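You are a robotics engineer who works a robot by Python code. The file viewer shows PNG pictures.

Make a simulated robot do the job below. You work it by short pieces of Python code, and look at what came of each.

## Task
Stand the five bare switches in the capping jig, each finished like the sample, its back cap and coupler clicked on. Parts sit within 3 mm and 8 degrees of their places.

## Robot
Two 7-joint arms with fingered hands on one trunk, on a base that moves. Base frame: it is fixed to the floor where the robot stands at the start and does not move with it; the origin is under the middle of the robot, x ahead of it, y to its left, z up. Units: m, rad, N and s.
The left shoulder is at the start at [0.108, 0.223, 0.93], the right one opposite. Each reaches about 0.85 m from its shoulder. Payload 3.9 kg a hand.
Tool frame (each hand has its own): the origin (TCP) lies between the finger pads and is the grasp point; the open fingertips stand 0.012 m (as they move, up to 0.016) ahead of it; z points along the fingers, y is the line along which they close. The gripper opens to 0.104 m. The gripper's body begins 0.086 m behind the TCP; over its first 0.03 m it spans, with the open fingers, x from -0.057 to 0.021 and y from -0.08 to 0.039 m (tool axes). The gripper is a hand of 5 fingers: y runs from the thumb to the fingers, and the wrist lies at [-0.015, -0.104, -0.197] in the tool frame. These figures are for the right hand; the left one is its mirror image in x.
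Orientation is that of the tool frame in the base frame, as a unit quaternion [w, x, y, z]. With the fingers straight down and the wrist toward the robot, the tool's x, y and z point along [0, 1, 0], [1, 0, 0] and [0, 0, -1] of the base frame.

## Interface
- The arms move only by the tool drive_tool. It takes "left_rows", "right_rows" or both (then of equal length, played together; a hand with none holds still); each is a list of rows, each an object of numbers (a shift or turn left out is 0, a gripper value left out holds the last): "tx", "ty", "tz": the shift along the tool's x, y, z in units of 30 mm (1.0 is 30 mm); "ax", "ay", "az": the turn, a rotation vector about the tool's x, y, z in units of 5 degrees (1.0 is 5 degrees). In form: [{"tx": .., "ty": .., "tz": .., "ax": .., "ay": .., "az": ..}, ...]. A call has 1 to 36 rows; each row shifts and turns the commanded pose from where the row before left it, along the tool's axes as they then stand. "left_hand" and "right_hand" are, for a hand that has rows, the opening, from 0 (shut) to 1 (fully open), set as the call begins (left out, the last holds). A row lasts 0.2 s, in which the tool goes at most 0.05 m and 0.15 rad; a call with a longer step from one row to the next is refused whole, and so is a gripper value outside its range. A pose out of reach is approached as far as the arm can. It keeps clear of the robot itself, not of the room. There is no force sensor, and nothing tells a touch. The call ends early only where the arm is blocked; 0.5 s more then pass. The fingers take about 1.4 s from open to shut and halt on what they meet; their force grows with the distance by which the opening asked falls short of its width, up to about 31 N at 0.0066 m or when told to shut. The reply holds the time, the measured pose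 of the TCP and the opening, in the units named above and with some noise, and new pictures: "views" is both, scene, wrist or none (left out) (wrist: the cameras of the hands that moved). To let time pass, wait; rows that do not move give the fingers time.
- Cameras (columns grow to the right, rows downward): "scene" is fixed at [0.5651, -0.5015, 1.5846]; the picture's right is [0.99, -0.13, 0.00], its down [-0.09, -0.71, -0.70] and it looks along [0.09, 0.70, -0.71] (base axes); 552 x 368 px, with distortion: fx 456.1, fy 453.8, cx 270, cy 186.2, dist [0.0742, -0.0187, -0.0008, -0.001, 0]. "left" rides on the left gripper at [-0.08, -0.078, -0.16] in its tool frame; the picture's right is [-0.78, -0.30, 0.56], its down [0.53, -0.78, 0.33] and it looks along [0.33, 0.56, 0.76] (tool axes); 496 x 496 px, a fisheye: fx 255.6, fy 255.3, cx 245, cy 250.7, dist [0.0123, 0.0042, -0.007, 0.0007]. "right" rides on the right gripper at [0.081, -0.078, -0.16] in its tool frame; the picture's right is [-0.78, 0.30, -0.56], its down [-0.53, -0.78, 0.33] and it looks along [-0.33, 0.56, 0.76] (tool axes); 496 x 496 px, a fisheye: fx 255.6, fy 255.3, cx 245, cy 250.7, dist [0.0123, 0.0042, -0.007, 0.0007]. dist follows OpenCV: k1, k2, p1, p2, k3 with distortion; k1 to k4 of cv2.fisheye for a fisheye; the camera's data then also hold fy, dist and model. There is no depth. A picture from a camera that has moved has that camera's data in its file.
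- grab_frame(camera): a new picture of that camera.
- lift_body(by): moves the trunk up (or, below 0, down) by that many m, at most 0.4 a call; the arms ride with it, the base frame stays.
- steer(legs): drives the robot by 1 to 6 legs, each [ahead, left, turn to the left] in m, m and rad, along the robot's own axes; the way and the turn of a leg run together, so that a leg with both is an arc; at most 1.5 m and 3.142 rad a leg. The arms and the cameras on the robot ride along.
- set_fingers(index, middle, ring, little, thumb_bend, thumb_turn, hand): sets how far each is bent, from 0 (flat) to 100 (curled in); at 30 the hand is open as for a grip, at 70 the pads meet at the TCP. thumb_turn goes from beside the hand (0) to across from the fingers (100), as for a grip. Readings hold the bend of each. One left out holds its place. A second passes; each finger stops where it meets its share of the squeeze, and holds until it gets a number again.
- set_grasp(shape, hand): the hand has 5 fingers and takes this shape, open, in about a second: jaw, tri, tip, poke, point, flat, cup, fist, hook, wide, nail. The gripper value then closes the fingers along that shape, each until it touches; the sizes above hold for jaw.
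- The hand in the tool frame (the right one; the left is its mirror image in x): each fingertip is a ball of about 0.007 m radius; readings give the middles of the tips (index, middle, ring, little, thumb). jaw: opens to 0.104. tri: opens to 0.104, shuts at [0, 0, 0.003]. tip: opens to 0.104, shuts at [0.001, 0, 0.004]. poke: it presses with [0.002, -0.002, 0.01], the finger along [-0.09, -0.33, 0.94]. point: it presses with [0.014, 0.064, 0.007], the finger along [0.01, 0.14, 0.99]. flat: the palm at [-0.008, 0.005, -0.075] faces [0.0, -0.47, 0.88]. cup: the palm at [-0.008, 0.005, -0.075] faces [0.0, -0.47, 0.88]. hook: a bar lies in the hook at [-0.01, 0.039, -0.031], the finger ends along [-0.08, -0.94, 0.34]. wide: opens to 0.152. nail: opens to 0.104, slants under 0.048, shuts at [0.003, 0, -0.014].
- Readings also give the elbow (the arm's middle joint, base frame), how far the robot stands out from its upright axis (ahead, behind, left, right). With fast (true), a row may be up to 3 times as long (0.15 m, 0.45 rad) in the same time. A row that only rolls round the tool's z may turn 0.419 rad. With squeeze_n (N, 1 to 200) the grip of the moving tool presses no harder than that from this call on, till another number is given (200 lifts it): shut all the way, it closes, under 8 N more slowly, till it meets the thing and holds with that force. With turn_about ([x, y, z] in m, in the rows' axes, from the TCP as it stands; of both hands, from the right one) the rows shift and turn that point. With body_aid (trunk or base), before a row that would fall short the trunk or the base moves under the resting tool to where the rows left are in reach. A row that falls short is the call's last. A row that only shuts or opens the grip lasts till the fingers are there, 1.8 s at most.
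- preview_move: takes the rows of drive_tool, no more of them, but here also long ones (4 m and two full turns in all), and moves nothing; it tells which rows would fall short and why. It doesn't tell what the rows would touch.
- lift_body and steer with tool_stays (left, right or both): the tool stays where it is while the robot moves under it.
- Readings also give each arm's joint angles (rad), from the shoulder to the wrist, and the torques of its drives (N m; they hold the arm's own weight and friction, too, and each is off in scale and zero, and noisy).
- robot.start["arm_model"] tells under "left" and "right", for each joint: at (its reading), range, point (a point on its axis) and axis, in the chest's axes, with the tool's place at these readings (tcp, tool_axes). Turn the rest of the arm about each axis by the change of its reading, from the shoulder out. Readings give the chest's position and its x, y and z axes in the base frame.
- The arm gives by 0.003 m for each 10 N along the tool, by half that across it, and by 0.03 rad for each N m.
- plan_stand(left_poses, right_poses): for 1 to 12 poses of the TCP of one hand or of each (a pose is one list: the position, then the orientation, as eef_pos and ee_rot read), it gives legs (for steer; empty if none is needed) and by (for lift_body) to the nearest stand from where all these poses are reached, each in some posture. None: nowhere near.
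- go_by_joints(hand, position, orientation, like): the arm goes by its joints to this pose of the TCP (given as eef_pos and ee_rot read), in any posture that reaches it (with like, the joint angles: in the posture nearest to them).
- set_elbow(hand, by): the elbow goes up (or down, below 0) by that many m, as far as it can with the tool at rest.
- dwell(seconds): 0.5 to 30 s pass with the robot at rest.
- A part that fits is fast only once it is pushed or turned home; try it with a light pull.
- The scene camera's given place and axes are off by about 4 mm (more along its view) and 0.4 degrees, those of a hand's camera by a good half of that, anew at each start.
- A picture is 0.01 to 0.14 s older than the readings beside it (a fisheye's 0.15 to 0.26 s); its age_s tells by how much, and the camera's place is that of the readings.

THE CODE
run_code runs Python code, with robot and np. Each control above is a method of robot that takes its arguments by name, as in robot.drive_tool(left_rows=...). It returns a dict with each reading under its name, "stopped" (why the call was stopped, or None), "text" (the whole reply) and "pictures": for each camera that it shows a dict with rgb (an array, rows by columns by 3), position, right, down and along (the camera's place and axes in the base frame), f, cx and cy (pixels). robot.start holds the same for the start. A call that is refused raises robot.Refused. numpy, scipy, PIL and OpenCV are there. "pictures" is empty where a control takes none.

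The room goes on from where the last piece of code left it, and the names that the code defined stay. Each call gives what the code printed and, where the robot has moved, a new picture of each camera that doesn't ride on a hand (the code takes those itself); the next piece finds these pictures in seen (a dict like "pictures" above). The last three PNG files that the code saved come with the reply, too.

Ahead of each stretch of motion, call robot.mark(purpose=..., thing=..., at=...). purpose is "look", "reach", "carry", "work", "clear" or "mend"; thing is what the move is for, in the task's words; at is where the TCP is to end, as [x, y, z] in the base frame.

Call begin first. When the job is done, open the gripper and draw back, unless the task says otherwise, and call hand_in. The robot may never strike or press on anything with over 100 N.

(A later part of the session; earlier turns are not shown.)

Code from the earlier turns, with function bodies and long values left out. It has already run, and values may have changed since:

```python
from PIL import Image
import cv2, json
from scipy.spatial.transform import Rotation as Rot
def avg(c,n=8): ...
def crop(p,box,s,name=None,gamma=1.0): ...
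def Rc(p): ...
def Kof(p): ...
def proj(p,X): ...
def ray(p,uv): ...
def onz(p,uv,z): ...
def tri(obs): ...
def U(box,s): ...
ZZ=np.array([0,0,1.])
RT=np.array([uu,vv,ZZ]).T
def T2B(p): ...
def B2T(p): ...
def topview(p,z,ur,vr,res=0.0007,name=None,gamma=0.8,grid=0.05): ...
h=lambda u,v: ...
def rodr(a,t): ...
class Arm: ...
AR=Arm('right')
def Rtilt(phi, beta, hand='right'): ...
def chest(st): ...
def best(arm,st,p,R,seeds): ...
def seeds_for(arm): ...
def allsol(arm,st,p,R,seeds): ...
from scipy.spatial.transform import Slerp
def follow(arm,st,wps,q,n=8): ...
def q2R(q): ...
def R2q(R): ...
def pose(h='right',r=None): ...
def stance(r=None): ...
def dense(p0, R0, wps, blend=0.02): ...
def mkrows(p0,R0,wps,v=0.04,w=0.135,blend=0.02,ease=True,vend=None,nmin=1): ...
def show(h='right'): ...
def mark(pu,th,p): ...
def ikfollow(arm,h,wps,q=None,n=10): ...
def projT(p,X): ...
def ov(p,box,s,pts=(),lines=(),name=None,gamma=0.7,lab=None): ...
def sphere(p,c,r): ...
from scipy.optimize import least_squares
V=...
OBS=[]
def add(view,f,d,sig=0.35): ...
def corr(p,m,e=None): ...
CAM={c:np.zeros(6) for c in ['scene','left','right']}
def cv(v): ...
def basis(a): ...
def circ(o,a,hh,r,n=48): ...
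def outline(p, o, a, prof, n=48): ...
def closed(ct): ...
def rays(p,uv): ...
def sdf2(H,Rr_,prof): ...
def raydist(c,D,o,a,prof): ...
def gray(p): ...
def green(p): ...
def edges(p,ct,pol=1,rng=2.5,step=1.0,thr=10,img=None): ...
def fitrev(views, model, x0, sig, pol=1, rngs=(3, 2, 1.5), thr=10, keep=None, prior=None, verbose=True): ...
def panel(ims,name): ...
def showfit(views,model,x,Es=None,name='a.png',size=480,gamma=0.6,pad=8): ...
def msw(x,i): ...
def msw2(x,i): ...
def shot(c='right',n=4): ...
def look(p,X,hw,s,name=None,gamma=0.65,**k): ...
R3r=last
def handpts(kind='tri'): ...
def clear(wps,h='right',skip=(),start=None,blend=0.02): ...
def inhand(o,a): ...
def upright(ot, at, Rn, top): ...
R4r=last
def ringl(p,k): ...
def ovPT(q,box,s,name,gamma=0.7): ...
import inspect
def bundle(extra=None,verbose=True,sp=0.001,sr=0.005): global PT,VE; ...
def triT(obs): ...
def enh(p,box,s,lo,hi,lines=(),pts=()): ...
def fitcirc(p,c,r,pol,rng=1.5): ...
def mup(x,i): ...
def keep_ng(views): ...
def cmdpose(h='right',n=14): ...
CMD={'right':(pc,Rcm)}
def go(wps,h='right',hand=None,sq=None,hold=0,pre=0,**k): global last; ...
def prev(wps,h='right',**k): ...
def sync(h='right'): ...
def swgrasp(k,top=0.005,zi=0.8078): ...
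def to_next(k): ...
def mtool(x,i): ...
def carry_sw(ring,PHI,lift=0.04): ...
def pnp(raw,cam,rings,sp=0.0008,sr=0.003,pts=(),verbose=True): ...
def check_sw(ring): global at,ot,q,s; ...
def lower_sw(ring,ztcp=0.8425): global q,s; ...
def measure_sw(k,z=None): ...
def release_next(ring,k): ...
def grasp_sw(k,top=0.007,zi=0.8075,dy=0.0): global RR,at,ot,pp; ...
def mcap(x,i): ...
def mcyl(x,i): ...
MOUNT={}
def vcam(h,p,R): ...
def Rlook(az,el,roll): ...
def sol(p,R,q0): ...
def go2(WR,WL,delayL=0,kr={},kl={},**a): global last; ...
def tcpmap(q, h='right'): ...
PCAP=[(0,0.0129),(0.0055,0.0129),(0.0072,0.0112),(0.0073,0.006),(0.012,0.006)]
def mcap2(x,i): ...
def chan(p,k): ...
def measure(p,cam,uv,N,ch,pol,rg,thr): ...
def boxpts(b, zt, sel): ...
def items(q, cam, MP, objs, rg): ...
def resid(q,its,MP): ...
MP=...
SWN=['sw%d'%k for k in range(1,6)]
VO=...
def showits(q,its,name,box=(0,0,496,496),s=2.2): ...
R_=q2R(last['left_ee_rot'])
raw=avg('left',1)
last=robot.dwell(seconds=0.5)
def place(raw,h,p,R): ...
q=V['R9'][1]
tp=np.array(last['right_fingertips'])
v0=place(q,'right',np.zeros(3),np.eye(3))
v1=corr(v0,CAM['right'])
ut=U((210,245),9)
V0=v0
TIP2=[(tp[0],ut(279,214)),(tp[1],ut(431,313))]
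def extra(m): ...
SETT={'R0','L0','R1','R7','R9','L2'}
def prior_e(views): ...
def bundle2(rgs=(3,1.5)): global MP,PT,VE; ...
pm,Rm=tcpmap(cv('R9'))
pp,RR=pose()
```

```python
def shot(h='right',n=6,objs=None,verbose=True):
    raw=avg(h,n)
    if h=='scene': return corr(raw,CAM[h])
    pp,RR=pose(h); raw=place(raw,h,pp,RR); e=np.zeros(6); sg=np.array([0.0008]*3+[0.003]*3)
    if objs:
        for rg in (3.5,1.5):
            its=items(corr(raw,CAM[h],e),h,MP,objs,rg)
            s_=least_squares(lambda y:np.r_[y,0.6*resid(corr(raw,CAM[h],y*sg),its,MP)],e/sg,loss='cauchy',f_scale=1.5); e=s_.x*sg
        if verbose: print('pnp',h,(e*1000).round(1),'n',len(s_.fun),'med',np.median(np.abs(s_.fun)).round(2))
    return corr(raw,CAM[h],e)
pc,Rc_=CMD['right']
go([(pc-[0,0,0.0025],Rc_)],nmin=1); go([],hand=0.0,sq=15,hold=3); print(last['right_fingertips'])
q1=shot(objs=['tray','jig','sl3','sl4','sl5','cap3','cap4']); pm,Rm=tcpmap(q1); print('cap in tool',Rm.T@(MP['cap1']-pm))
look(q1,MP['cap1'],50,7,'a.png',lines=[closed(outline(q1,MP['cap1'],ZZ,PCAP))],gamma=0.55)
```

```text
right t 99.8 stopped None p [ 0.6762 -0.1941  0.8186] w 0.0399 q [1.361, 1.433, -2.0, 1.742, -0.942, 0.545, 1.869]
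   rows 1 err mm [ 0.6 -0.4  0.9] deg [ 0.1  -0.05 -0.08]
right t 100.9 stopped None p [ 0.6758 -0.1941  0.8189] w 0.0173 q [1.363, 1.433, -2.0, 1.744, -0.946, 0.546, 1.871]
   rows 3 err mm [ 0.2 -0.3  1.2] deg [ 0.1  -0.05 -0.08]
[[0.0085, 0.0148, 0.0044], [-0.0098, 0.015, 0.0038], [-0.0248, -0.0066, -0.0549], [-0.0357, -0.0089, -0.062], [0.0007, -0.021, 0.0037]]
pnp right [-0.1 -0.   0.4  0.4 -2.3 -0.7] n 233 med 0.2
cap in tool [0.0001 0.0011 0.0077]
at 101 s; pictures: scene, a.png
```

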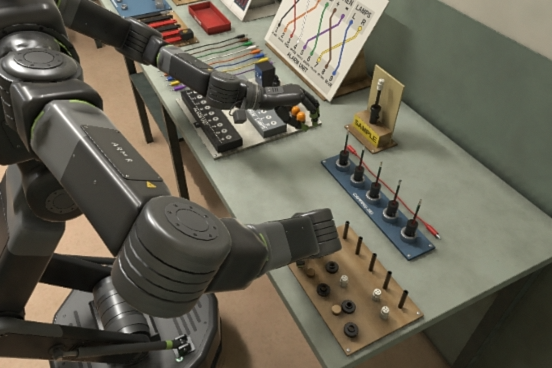

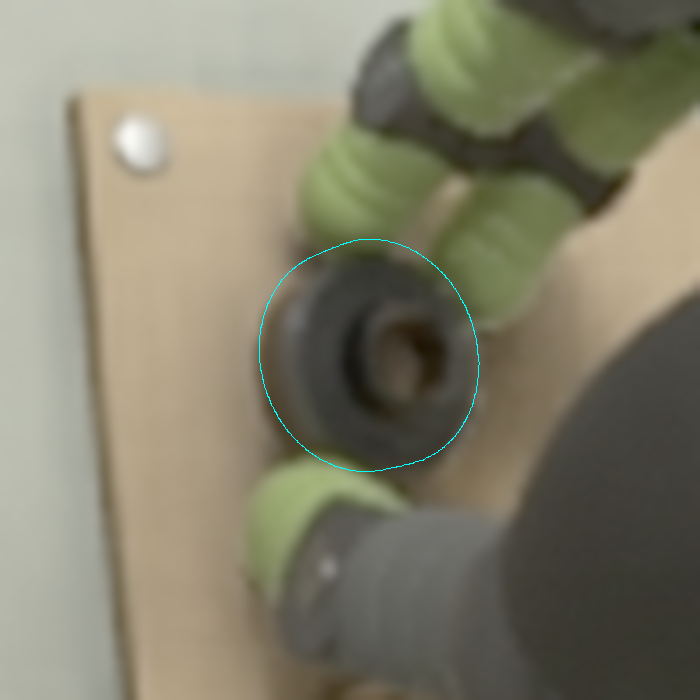

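```python
sN=shot('scene',16); qL=cv('L2'); qR=cv('R9')
def tipcrops(views,Xs,hw,sz,name,gamma=0.9):
    rows=[];B={}
    for i,p in enumerate(views):
        ims=[]
        for j,X in enumerate(Xs):
            c=np.round(projT(p,X)[0]).astype(int); h_=hw[i]; box=(c[0]-h_,c[1]-h_,c[0]+h_,c[1]+h_)
            a=p['rgb'][box[1]:box[3],box[0]:box[2]].astype(np.float32); lo,hi=np.percentile(a,[0.5,99.8]); a=(a-lo)/(hi-lo)*255
            ims.append(np.clip(cv2.resize(a,(sz,sz),interpolation=cv2.INTER_LANCZOS4),0,255)); B[i,j]=(box,sz/2/h_)
        rows.append(np.hstack(ims))
    Image.fromarray(np.vstack(rows).astype(np.uint8)).save(name)
    return lambda i,j,u,v:U(B[i,j][0],B[i,j][1])(u-j*sz,v-i*sz)
Xs=[MP['sw%d'%k]+[0,0,0.064] for k in range(1,6)]
pk=tipcrops([qL,sN,qR],Xs,[16,10,14],280,'a.png')
```

```text
at 101 s; pictures: a.png
```

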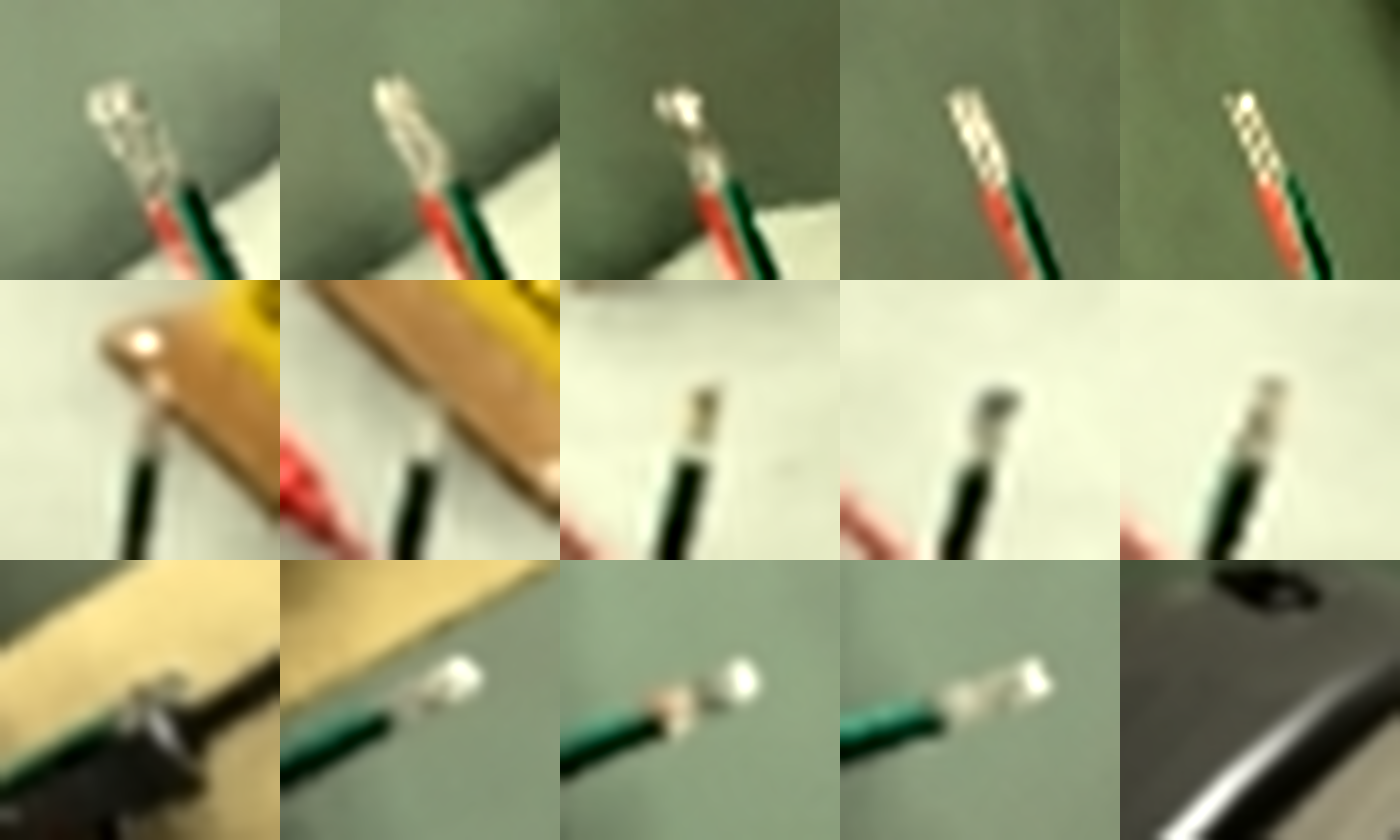

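```python
tipP={1:[(0,110,90),(1,155,382)],2:[(0,392,84),(1,434,392),(2,470,672)],3:[(0,678,96),(1,707,393),(2,750,676)],4:[(0,961,96),(1,996,395),(2,1042,675)],5:[(0,1237,95),(1,1273,385)]}
insP={1:[(0,173,193),(1,146,458)],2:[(0,445,188),(1,421,458),(2,388,712)],3:[(0,721,186),(1,691,458),(2,656,713)],4:[(0,1004,182),(1,977,462),(2,940,712)],5:[(0,1278,178),(1,1244,458)]}
vs=[qL,sN,qR]; TIP={}
for k in range(1,6):
    t_,e=triT([(vs[i],pk(i,k-1,u,v)) for i,u,v in tipP[k]]); m_,e2=triT([(vs[i],pk(i,k-1,u,v)) for i,u,v in insP[k]]); TIP[k]=t_
    print(k,((t_-MP['sw%d'%k])*1000).round(1),((m_-MP['sw%d'%k])*1000).round(1),np.abs(e).max(),np.abs(e2).max())
```

```text
1 [-0.   0.6 71.9] [-0.1 -0.2 57.7] 0.33 0.49
2 [-0.1  0.4 71.9] [-0.3  0.6 58.2] 0.26 0.39
3 [-0.4  0.4 71.4] [-0.7  0.6 57.9] 0.43 0.5
4 [-0.1  0.8 71.9] [-0.5  0.6 58. ] 0.35 0.18
5 [ 0.3  0.3 72.4] [-0.6  0.2 57.9] 0.27 0.3
at 101 s; pictures: none, as the robot has not moved
```

```python
PHIK={1:150,2:145,3:140,4:135,5:135}
def carry_to(k,ot,gap,lift,thing,R=None,lv=0.008,hold=2):
    pc,Rc_=CMD['right']; R=Rtilt(PHIK[k],0) if R is None else R
    p1=np.r_[MP['sw%d'%k][:2]+[0,0.0004],MP['sw%d'%k][2]+0.072+gap]-R@ot
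    up=pc+[0,0,lift]; mid=pc*0.6+p1*0.4; mid[2]=max(p1[2]+0.005,up[2])
    W=[(up,Rc_),(mid,Slerp([0,1],Rot.from_matrix([Rc_,R]))(0.5).as_matrix()),(p1+[-0.006,0,0.016],R),(p1,R)]
    print(clear(W[1:],start=W[0],blend=0.01)); assert prev(W+[(p1-[0,0,0.08],R)])
    mark('carry',thing,p1)
    global last
    r1=mkrows(pc,Rc_,W[:1],v=lv,ease=False); r2=mkrows(*W[0],W[1:],v=0.035,vend=0.01,blend=0.01)
    last=robot.drive_tool(right_rows=r1+r2+[{'tx':0.0}]*hold); CMD['right']=W[-1]; show(); pp,RR=pose(); print('err',((pp-p1)*1000).round(1),last['right_fingertips'])
otc=np.array([0.0,-0.001,0.0077])
carry_to(1,otc,0.008,0.016,'back cap')
JO=['jig']+SWN
qr_=shot('right',8,JO+['tray']); ql_=shot('left',8,['jig','sw1','sw2','sw3','sw4','sw5']); pm,Rm=tcpmap(qr_); print((pm-CMD['right'][0])*1000)
crop(qr_,(0,0,496,496),2,'a.png',0.8); crop(ql_,(200,0,496,340),3,'b.png',0.7)
```

```text
{'co2': 17, 'sample': 22, 'w1': 23, 'table': 32, 'co1': 32}
13 ['every row is in reach']
right t 105.3 stopped None p [ 0.909  -0.0046  0.9447] w 0.0178 q [1.611, 0.698, -1.866, 1.236, -1.025, 0.778, 2.4]
err [0.5 0.9 2.6] [[0.0085, 0.0148, 0.0044], [-0.0098, 0.015, 0.0038], [-0.0259, -0.004, -0.0657], [-0.0372, -0.0066, -0.0708], [-0.0013, -0.0176, 0.0031]]
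pnp right [-0.  -0.   2.2 -0.   1.3 -1.7] n 176 med 0.19
pnp left [-0.1 -0.1 -0.1  1.1 -0.2 -3.3] n 213 med 0.17
[1.9925 1.545  1.0819]
at 105 s; pictures: scene, a.png, b.png
```

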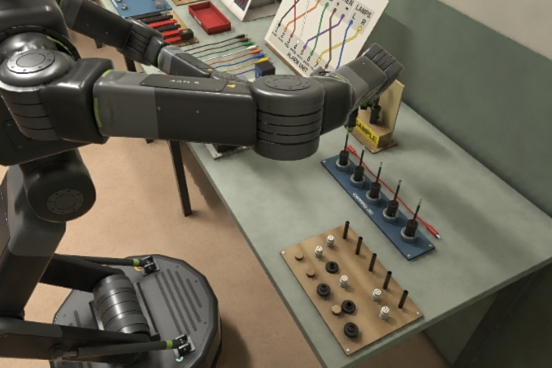

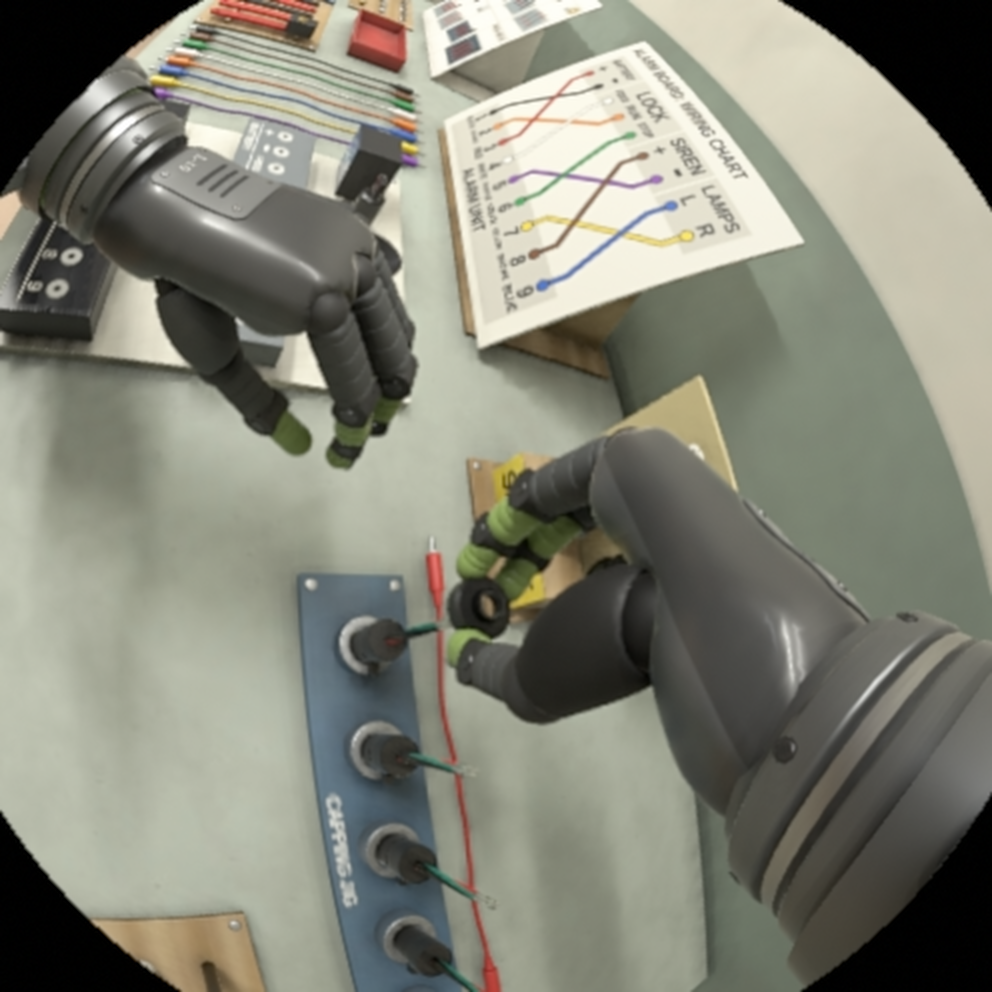

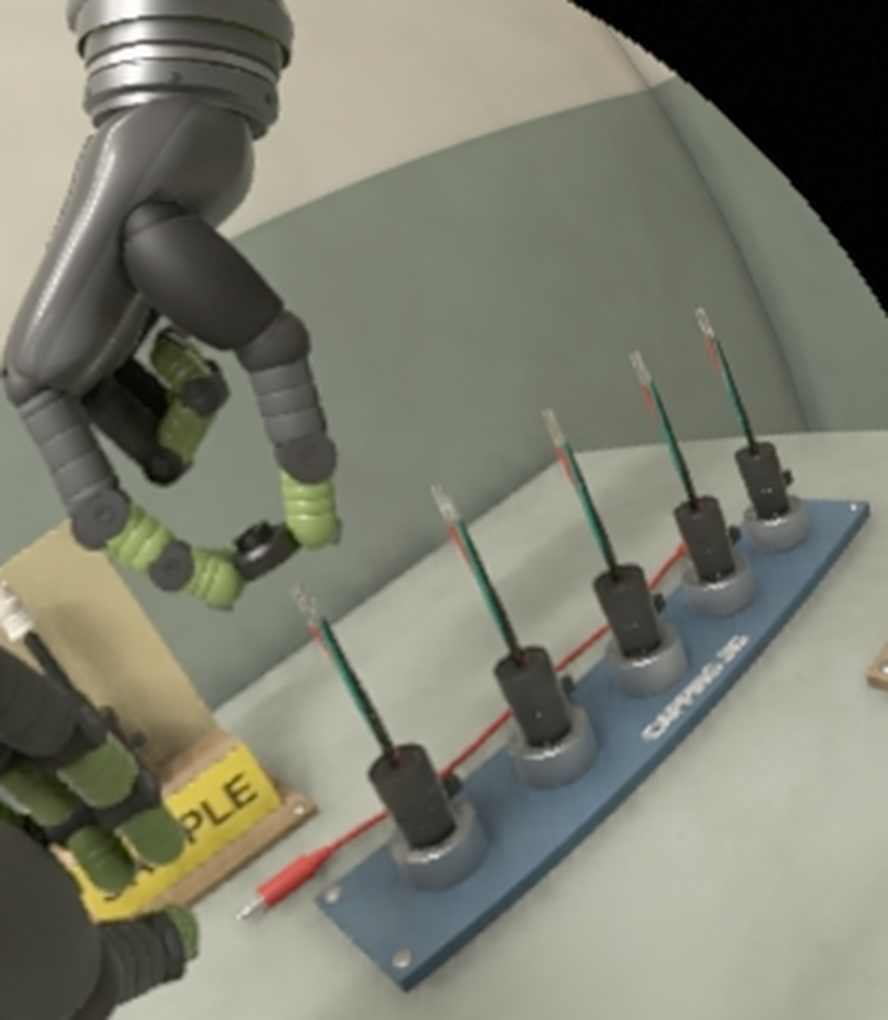

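```python
def fitheld(prof,ot,at=None,pol=1,sig=(.002,.002,.002,.05,.05),thr=12,rngs=(3,2,1.3),size=560,pad=22,extra_views=(),keepf=None,name='a.png',gamma=0.55,k=None):
    pm,Rm=tcpmap(qr_); at=np.array([0,0,-1.]) if at is None else at; a=Rm@at
    mod=lambda x,i:(x[:3],np.array([x[3],x[4],1.0]),prof)
    vs=[qr_,ql_]+list(extra_views); kg=keep_ng(vs)
    kf=kg if keepf is None else (lambda i,E,X,H:kg(i,E,X,H)&keepf(i,E,X,H))
    x,Es=fitrev(vs,mod,[*(pm+Rm@ot),a[0]/a[2],a[1]/a[2]],sig,pol=pol,thr=thr,rngs=rngs,keep=kf)
    ims=[]
    for i,v_ in enumerate(vs):
        ct=outline(v_,*mod(x,i)); c=(ct.max(0)+ct.min(0))/2; hw=(ct.max(0)-ct.min(0)).max()/2+pad
        ls=[closed(ct)]+([projT(v_,[TIP[k],TIP[k]-[0,0,0.012]])] if k else [])
        ims.append(ov(v_,(c[0]-hw,c[1]-hw,c[0]+hw,c[1]+hw),size/2/hw,pts=Es[i],lines=ls,gamma=gamma))
    panel(ims,name); a=np.array([x[3],x[4],1.0]); a/=np.linalg.norm(a)
    print('in tool',Rm.T@(x[:3]-pm),Rm.T@a,'tilt deg',np.degrees(a[:2]).round(1),('to tip mm',((x[:3]-TIP[k])*1000).round(1)) if k else '')
    return x[:3],a
TIP={k:MP['sw%d'%k]+[0,0.0005,0.072] for k in range(1,6)}
o,a=fitheld(PCAP,otc,k=1)
```

```text
fit [ 0.9109 -0.0045  0.9363  0.0245  0.0455] sd [ 0.12  0.1   0.13  7.18 12.88] n [53, 42] med 0.18
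in tool [-0.0006 -0.0003  0.007 ] [-0.0002  0.0537 -0.9986] tilt deg [1.4 2.6] ('to tip mm', array([2.9, 1.8, 9.8]))
at 105 s; pictures: a.png
```

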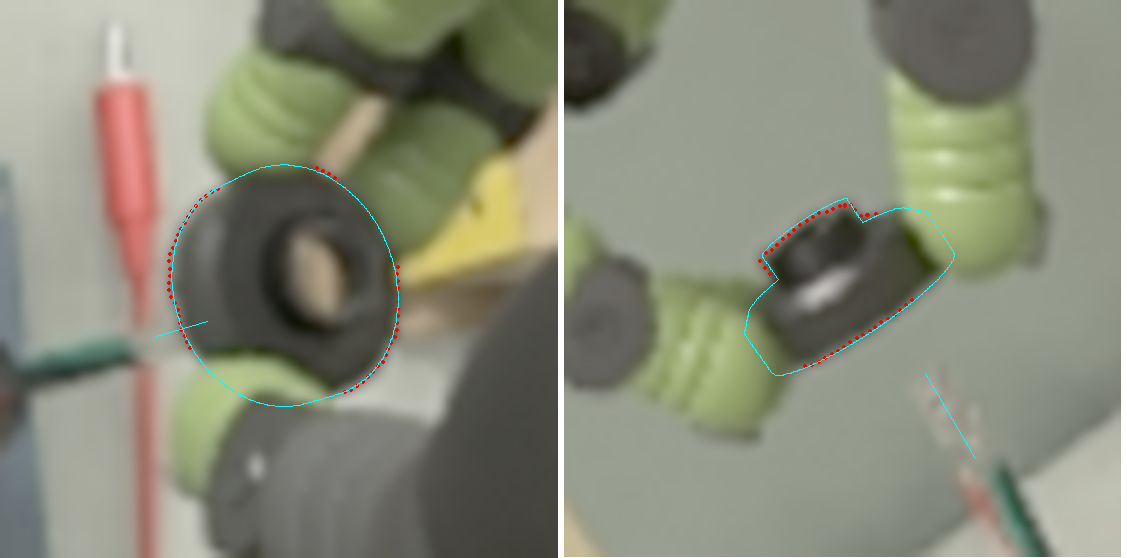

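```python
def aim(o,a,target,frac=1.0):
    # command that brings the held point o to target and levels its axis
    pm,Rm=tcpmap(qr_); pc,Rc_=CMD['right']; k=np.cross(a,ZZ); dR=Rot.from_rotvec(k*frac).as_matrix()
    return pc+(np.array(target)-(pm+dR@(o-pm))),dR@Rc_
def views(n=6,objs=None):
    global qr_,ql_
    qr_=shot('right',n,objs or JO+['tray']); ql_=shot('left',n,objs or JO)
def tool(o,a):
    pm,Rm=tcpmap(qr_); return Rm.T@(o-pm),Rm.T@a
ot,at=tool(o,a)
p,R=aim(o,a,TIP[1]+[0,0,0.001],0.8)
mark('carry','back cap',p); go([(p,R)],v=0.005,hold=2)
views(); o,a=fitheld(PCAP,ot,at,k=1)
```

```text
right t 106.3 stopped None p [ 0.9067 -0.0083  0.9351] w 0.0178 q [1.573, 0.731, -1.843, 1.257, -1.005, 0.744, 2.356]
   rows 4 err mm [ 1.2 -0.8  1.8] deg [0.04 0.26 0.04]
pnp right [-1.3 -0.   0.5  0.4  0.7  0.6] n 170 med 0.16
pnp left [ 0.1 -0.4 -0.1  0.8  0.1 -2.5] n 210 med 0.18
fit [ 0.9063 -0.0079  0.9272 -0.0045  0.0123] sd [ 0.11  0.09  0.1   7.35 11.52] n [52, 45] med 0.14
in tool [-0.0002 -0.0002  0.0069] [ 0.0154  0.049  -0.9987] tilt deg [-0.3  0.7] ('to tip mm', array([-1.8, -1.7,  0.8]))
at 106 s; pictures: scene, a.png
```

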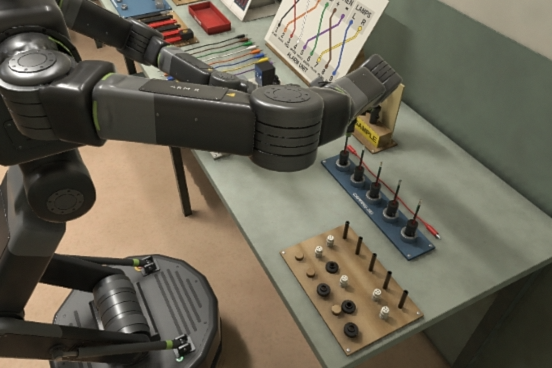

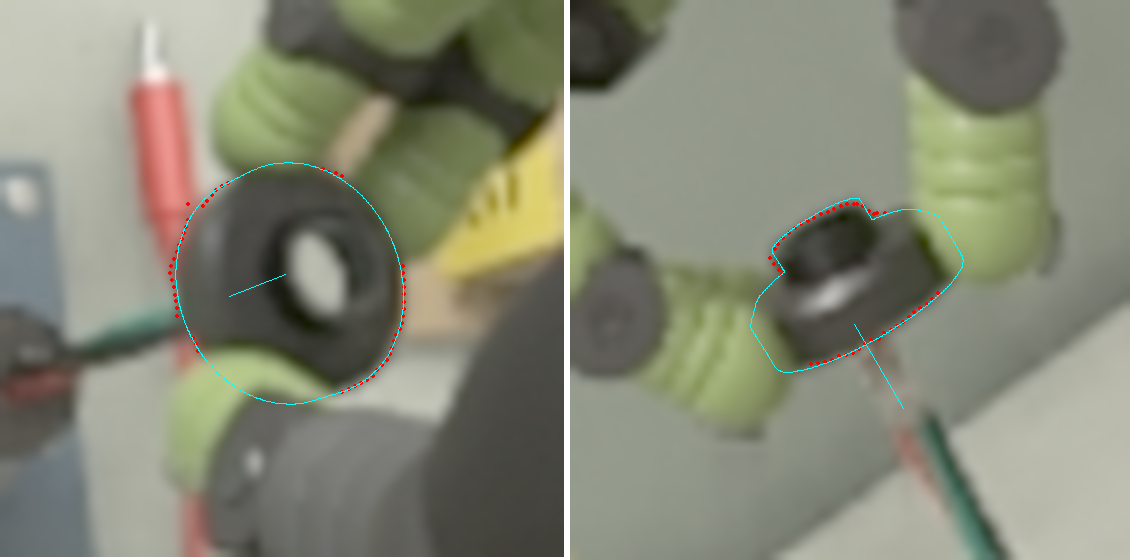

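```python
ot,at=tool(o,a); pc,Rc_=CMD['right']; p=pc+[0.0014,0.0013,0]
go([(p-[0,0,0.0015],Rc_),(p-[0,0,0.02],Rc_)],v=0.005,blend=0.0005,hold=2)
views(); o,a=fitheld(PCAP,ot,at,k=1,pad=30)
```

```text
right t 107.9 stopped None p [ 0.907  -0.0072  0.9147] w 0.0175 q [1.527, 0.716, -1.838, 1.229, -1.0, 0.719, 2.327]
   rows 8 err mm [ 0.1 -0.9  1.4] deg [0.04 0.26 0.04]
pnp right [-0.6 -0.1  1.5  0.1 -1.2  0.7] n 146 med 0.18
pnp left [-0.2 -0.1  0.   1.  -0.1 -3.2] n 213 med 0.17
fit [ 0.9071 -0.0069  0.9066 -0.0282  0.0029] sd [ 0.11  0.09  0.12  9.13 10.48] n [47, 33] med 0.12
in tool [-0.0002 -0.0008  0.0064] [ 0.0327  0.0278 -0.9991] tilt deg [-1.6  0.2] ('to tip mm', array([ -0.9,  -0.7, -19.8]))
at 108 s; pictures: scene, a.png
```

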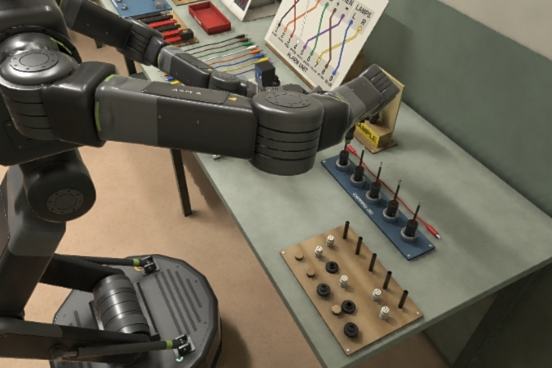

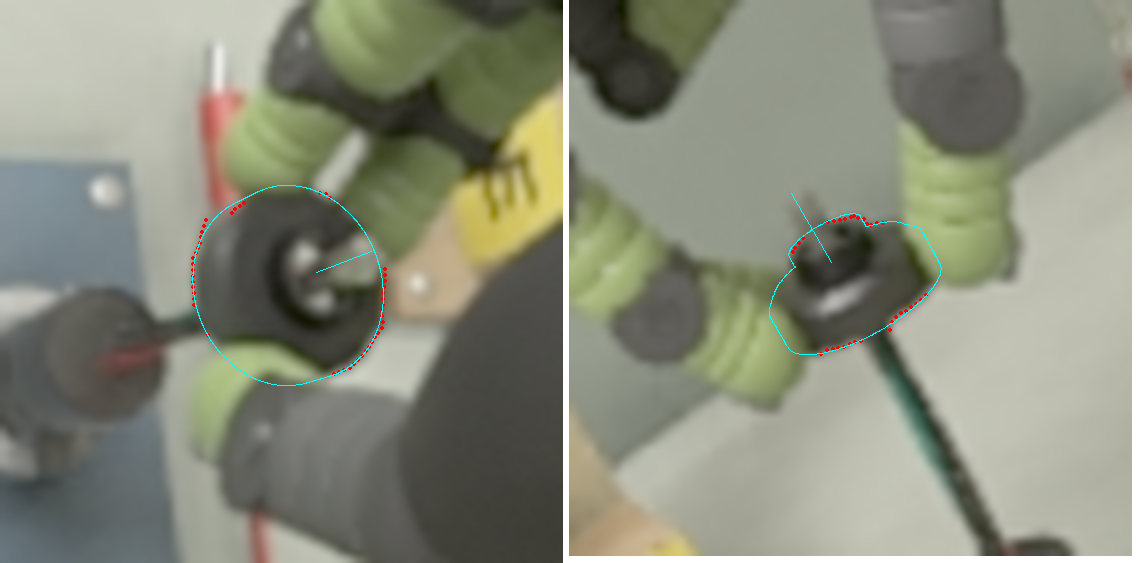

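```python
ot,at=tool(o,a); pc,Rc_=CMD['right']; p=pc+[0.0008,0.0003,0.8562-o[2]]
go([(p,Rc_)],v=0.014,vend=0.005,hold=2); print(last['right_joint torques']); T0=np.array(last['right_joint torques'])
JO1=['jig','sw2','sw3','sw4','sw5']
views(objs=JO1); o,a=fitheld(PCAP,ot,at,pad=40,keepf=lambda i,E,X,H:H>0.001); print((o-MP['sw1'])*1000)
crop(ql_,(230,130,420,330),5,'b.png',0.6)
```

```text
right t 109.8 stopped None p [ 0.9094 -0.0062  0.8636] w 0.0175 q [1.417, 0.672, -1.813, 1.143, -0.979, 0.672, 2.238]
   rows 9 err mm [ 1.7 -0.3  0.7] deg [0.04 0.26 0.04]
[19.15, 0.54, 6.85, 0.38, 0.47, -0.49, 0.0]
pnp right [-0.5 -0.8  0.2  0.2 -2.   0.8] n 106 med 0.16
pnp left [-0.1 -0.2 -0.1  1.3 -0.3 -2.7] n 186 med 0.13
fit [ 0.9086 -0.0057  0.8567 -0.0445  0.0235] sd [ 0.2   0.11  0.19 20.25 16.88] n [23, 15] med 0.1
in tool [-0.0002 -0.0008  0.0064] [ 0.0577  0.0372 -0.9976] tilt deg [-2.5  1.3] 
[0.5868 1.0099 2.3053]
at 110 s; pictures: scene, a.png, b.png
```

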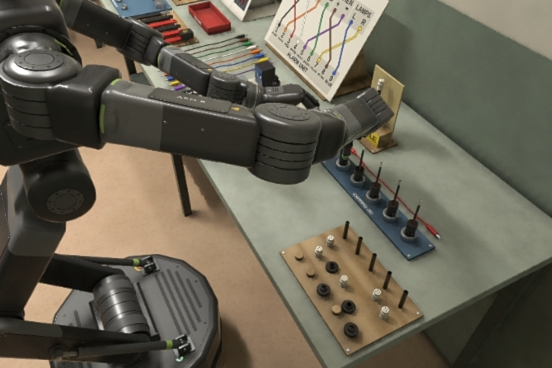

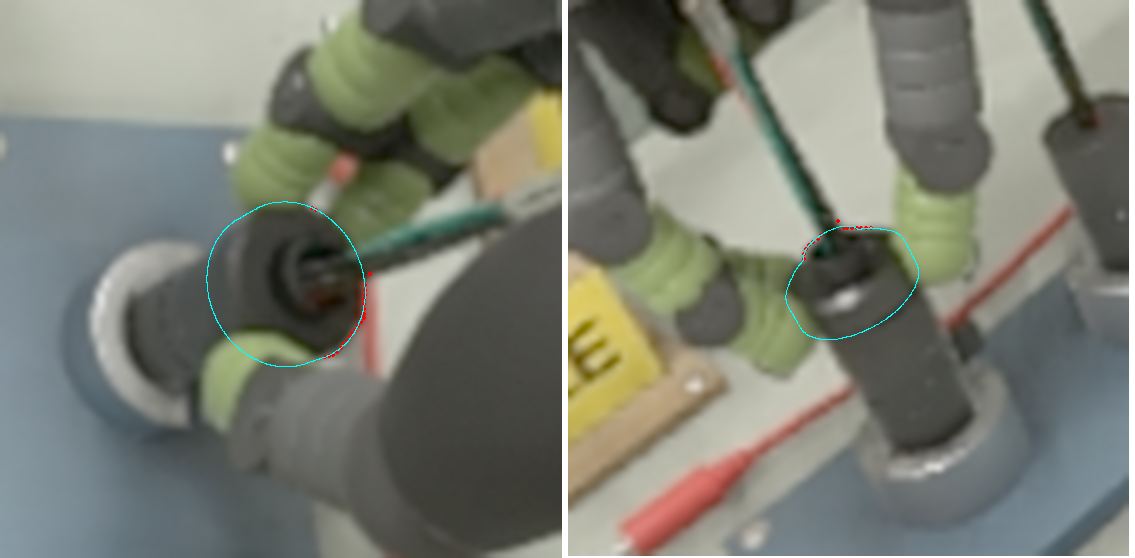

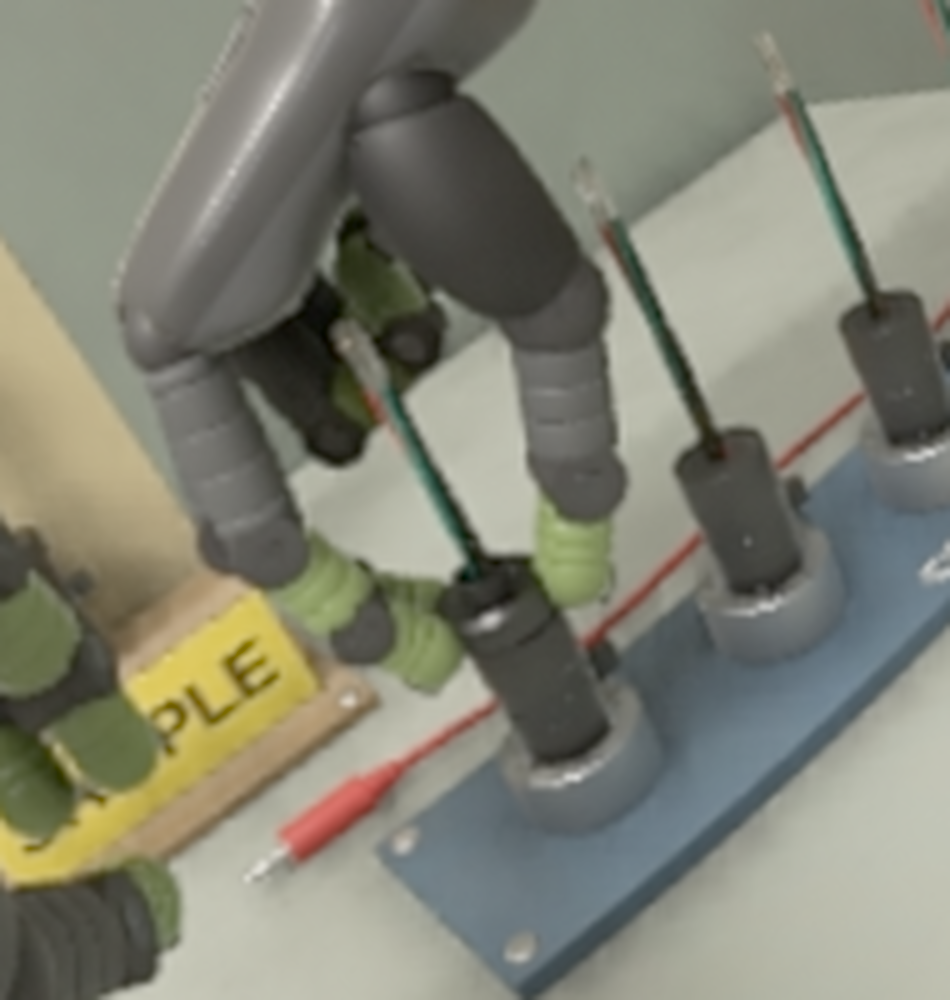

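```python
def force(T0):
    c,C=stance(); p,R,Ps,As=AR.fk(np.array(last['right_joint angles']),True); J=np.cross(As,p-Ps)@C.T
    return np.linalg.lstsq(J[:6],-(np.array(last['right_joint torques'])-T0)[:6],rcond=None)[0].round(1)
pc,Rc_=CMD['right']; p=pc+[-0.0005,-0.0007,0]; zseat=pc[2]-(o[2]-0.8498)
mark('work','back cap',np.r_[p[:2],zseat])
go([(np.r_[p[:2],pc[2]-0.002],Rc_),(np.r_[p[:2],zseat-0.004],Rc_)],v=0.003,blend=0.0005,hand=0.0,sq=28,hold=2); print('F',force(T0),last['right_fingertips'])
views(objs=JO1); o,a=fitheld(PCAP,ot,[0,0.02,-1],pad=40,sig=(.002,.002,.003,.03,.03),keepf=lambda i,E,X,H:H>0.001); print((o-MP['sw1'])*1000)
crop(ql_,(270,210,380,310),9,'b.png',0.5)
```

```text
right t 111.3 stopped None p [ 0.9083 -0.0055  0.8561] w 0.0152 q [1.396, 0.665, -1.805, 1.124, -0.972, 0.668, 2.213]
   rows 7 err mm [1.1 1.1 4.2] deg [0.31 0.01 0.04]
F [-1.9 -0.2  8. ] [[0.0071, 0.0137, 0.0038], [-0.0115, 0.0129, 0.0038], [-0.0259, -0.004, -0.0657], [-0.0372, -0.0066, -0.0708], [-0.0006, -0.017, 0.0028]]
pnp right [ 0.  -0.1 -0.3 -2.1 -1.5 -0.7] n 99 med 0.17
pnp left [-0.3 -0.2 -0.3  1.2 -0.1 -2.8] n 183 med 0.17
fit [ 0.9091 -0.0069  0.8511 -0.0545  0.0295] sd [ 0.2   0.11  0.2  23.95 17.65] n [28, 13] med 0.11
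in tool [-0.0015 -0.0005  0.005 ] [ 0.066   0.0414 -0.997 ] tilt deg [-3.1  1.7] 
[ 1.0642 -0.1085 -3.3495]
at 111 s; pictures: scene, a.png, b.png
```

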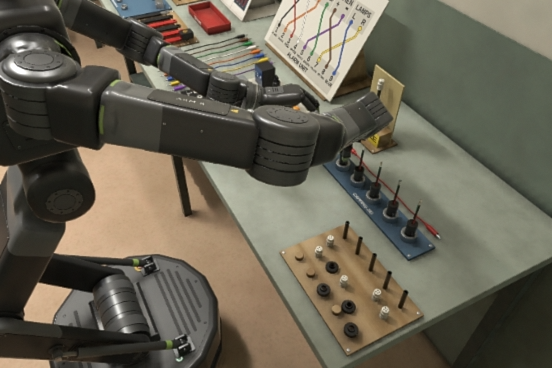

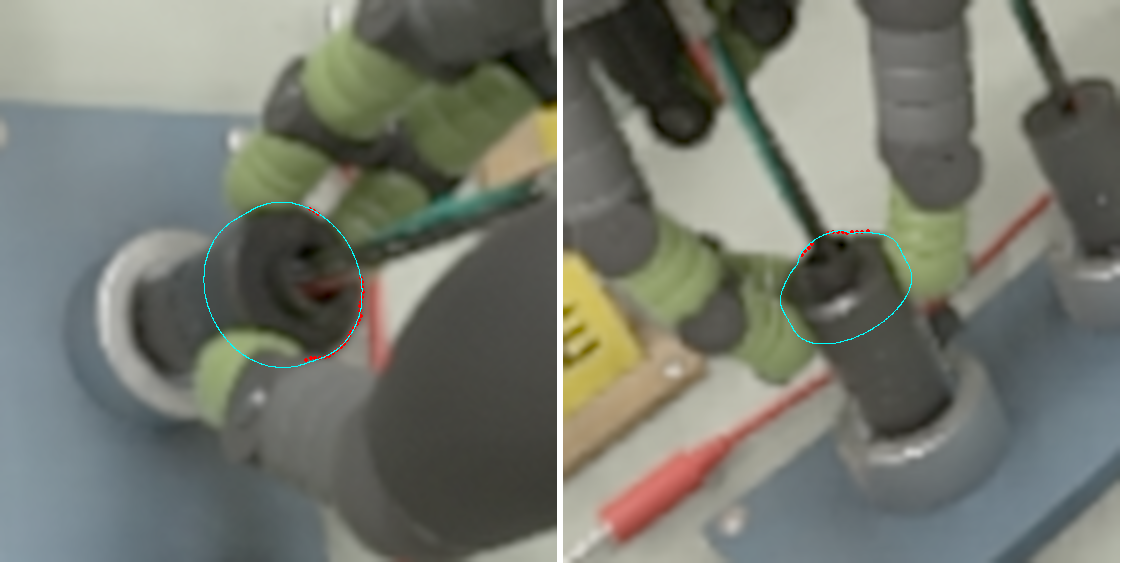

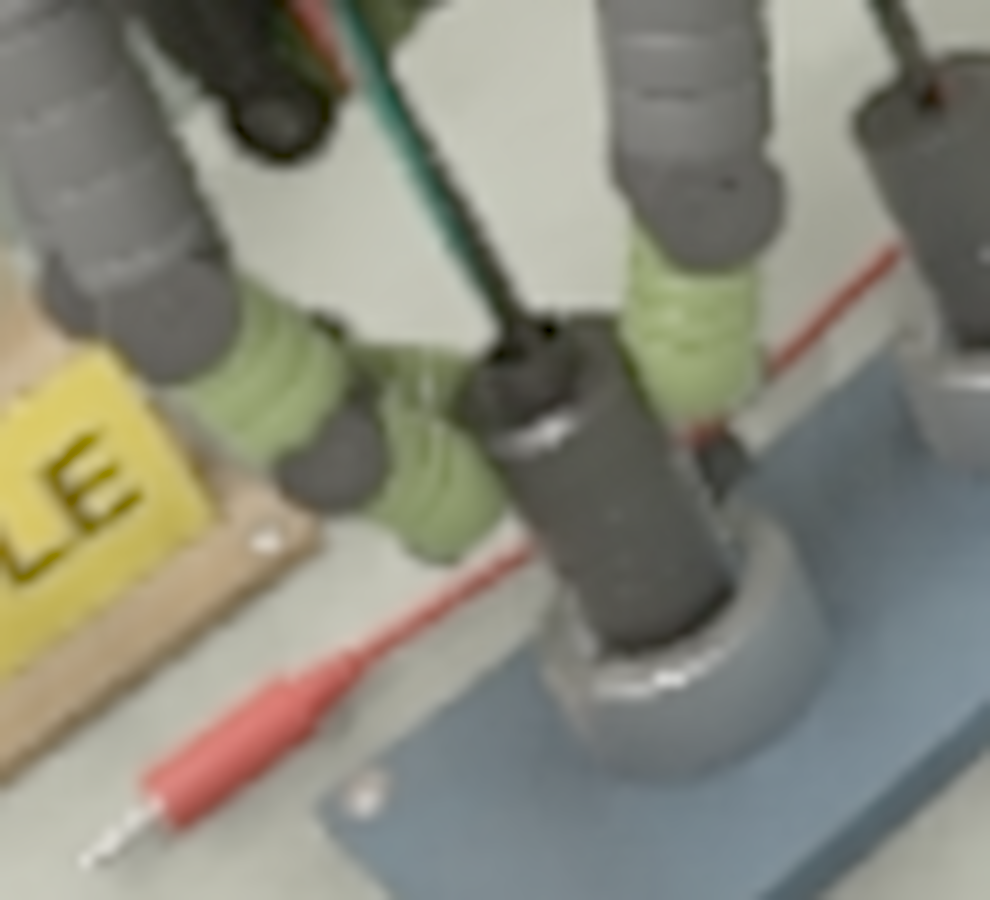

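```python
ot,at=tool(o,a); pc,Rc_=CMD['right']
go([(pc-[0,0,0.003],Rc_)],nmin=2,hold=2); print('F',force(T0),last['right_fingertips'])
qlp=ql_; views(objs=JO1); o,a=fitheld(PCAP,ot,[0,0.02,-1],pad=40,sig=(.002,.002,.003,.03,.03),keepf=lambda i,E,X,H:H>0.001); print((o-MP['sw1'])*1000)
panel([crop(qlp,(300,230,365,300),9,None,0.45),crop(ql_,(300,230,365,300),9,None,0.45)],'b.png')
```

```text
right t 112.2 stopped None p [ 0.9078 -0.0072  0.8549] w 0.0152 q [1.393, 0.667, -1.805, 1.124, -0.972, 0.665, 2.213]
   rows 4 err mm [ 0.5 -0.6  6. ] deg [ 0.26 -0.09 -0.08]
F [-2.4 -0.9 10.1] [[0.0071, 0.0137, 0.0038], [-0.0115, 0.0129, 0.0038], [-0.0259, -0.004, -0.0657], [-0.0372, -0.0066, -0.0708], [-0.0008, -0.0183, 0.003]]
pnp right [ 0.3 -1.5  0.3  0.6 -1.5 -0.3] n 99 med 0.2
pnp left [-0.1 -0.3 -0.1  0.4 -1.1 -2.3] n 184 med 0.16
fit [ 0.9086 -0.0069  0.851  -0.0153  0.0372] sd [ 0.2   0.1   0.19 17.53 15.79] n [28, 16] med 0.15
in tool [-0.0014 -0.0009  0.0042] [ 0.035   0.07   -0.9969] tilt deg [-0.9  2.1] 
[ 0.5886 -0.1343 -3.4001]
at 112 s; pictures: scene, a.png, b.png
```

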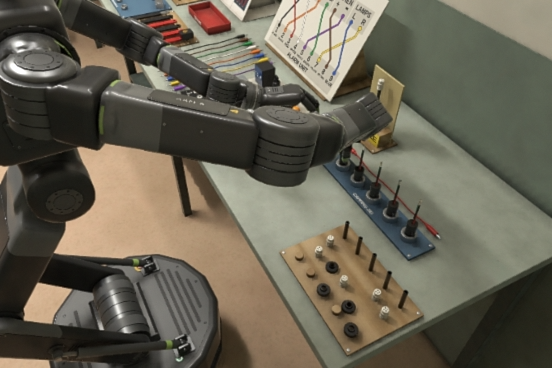

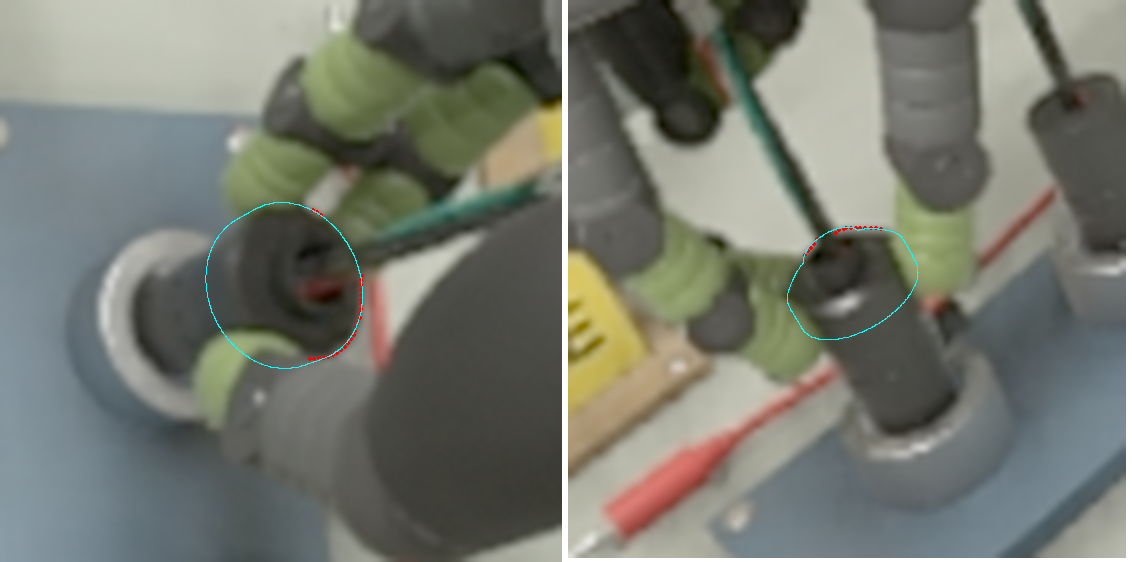

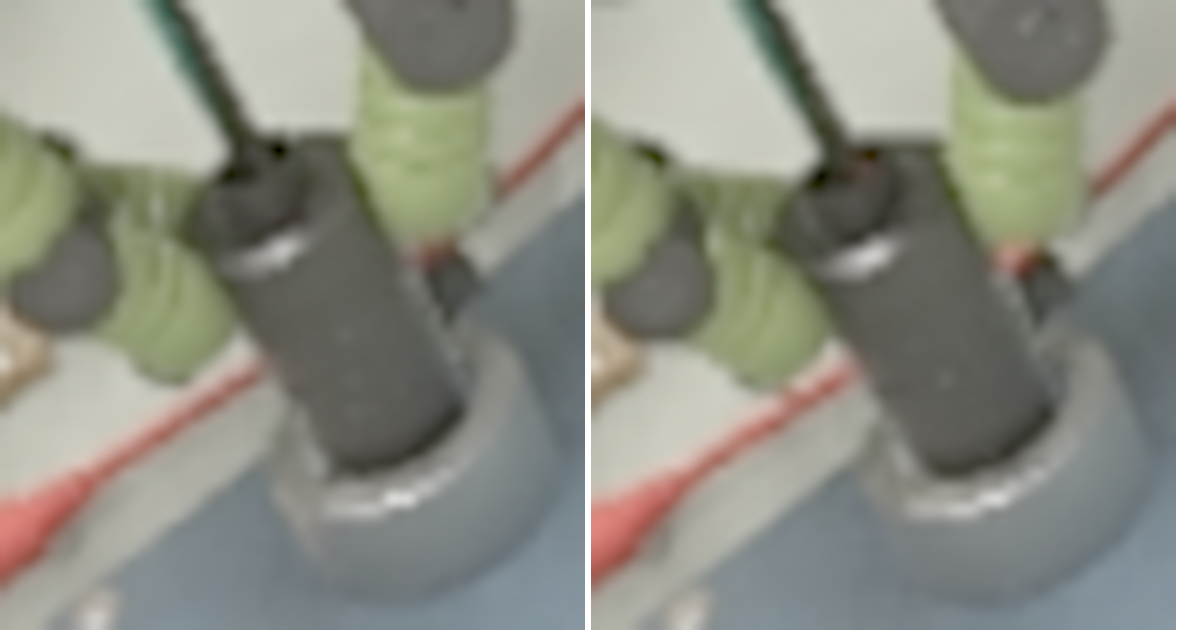

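```python
ot,at=tool(o,a); pc,Rc_=CMD['right']; pp,RR=pose()
mark('work','back cap',np.r_[pc[:2],pp[2]+0.005])
go([(np.r_[pc[:2],pp[2]+0.005],Rc_)],v=0.005,hold=2); print('F',force(T0),last['right_fingertips'])
qlp=ql_; views(objs=JO1); o,a=fitheld(PCAP,ot,[0,0.02,-1],pad=40,sig=(.002,.002,.003,.03,.03),keepf=lambda i,E,X,H:H>0.001); print((o-MP['sw1'])*1000)
panel([crop(qlp,(285,180,365,300),7,None,0.45),crop(ql_,(285,180,365,300),7,None,0.45)],'b.png')
```

```text
right t 113.5 stopped None p [ 0.9074 -0.0058  0.8602] w 0.0142 q [1.41, 0.672, -1.812, 1.141, -0.979, 0.67, 2.231]
   rows 6 err mm [0.2 0.8 0.3] deg [0.19 0.31 0.04]
F [-1.3  0.1  0.4] [[0.008, 0.0134, 0.0036], [-0.0125, 0.0136, 0.0031], [-0.0259, -0.004, -0.0657], [-0.0372, -0.0066, -0.0708], [-0.0044, -0.0182, 0.0028]]
pnp right [ 0.2 -0.3  0.3 -0.7 -0.3 -1.1] n 106 med 0.17
pnp left [-0.3 -0.2 -0.3  1.6 -0.  -2.1] n 183 med 0.14
fit [ 0.9098 -0.0071  0.8539 -0.0853 -0.0232] sd [ 0.22  0.11  0.23 20.92 14.47] n [26, 13] med 0.14
in tool [-0.0025 -0.0005  0.0062] [ 0.0691 -0.0222 -0.9974] tilt deg [-4.9 -1.3] 
[ 1.7669 -0.3153 -0.5121]
at 114 s; pictures: scene, a.png, b.png
```

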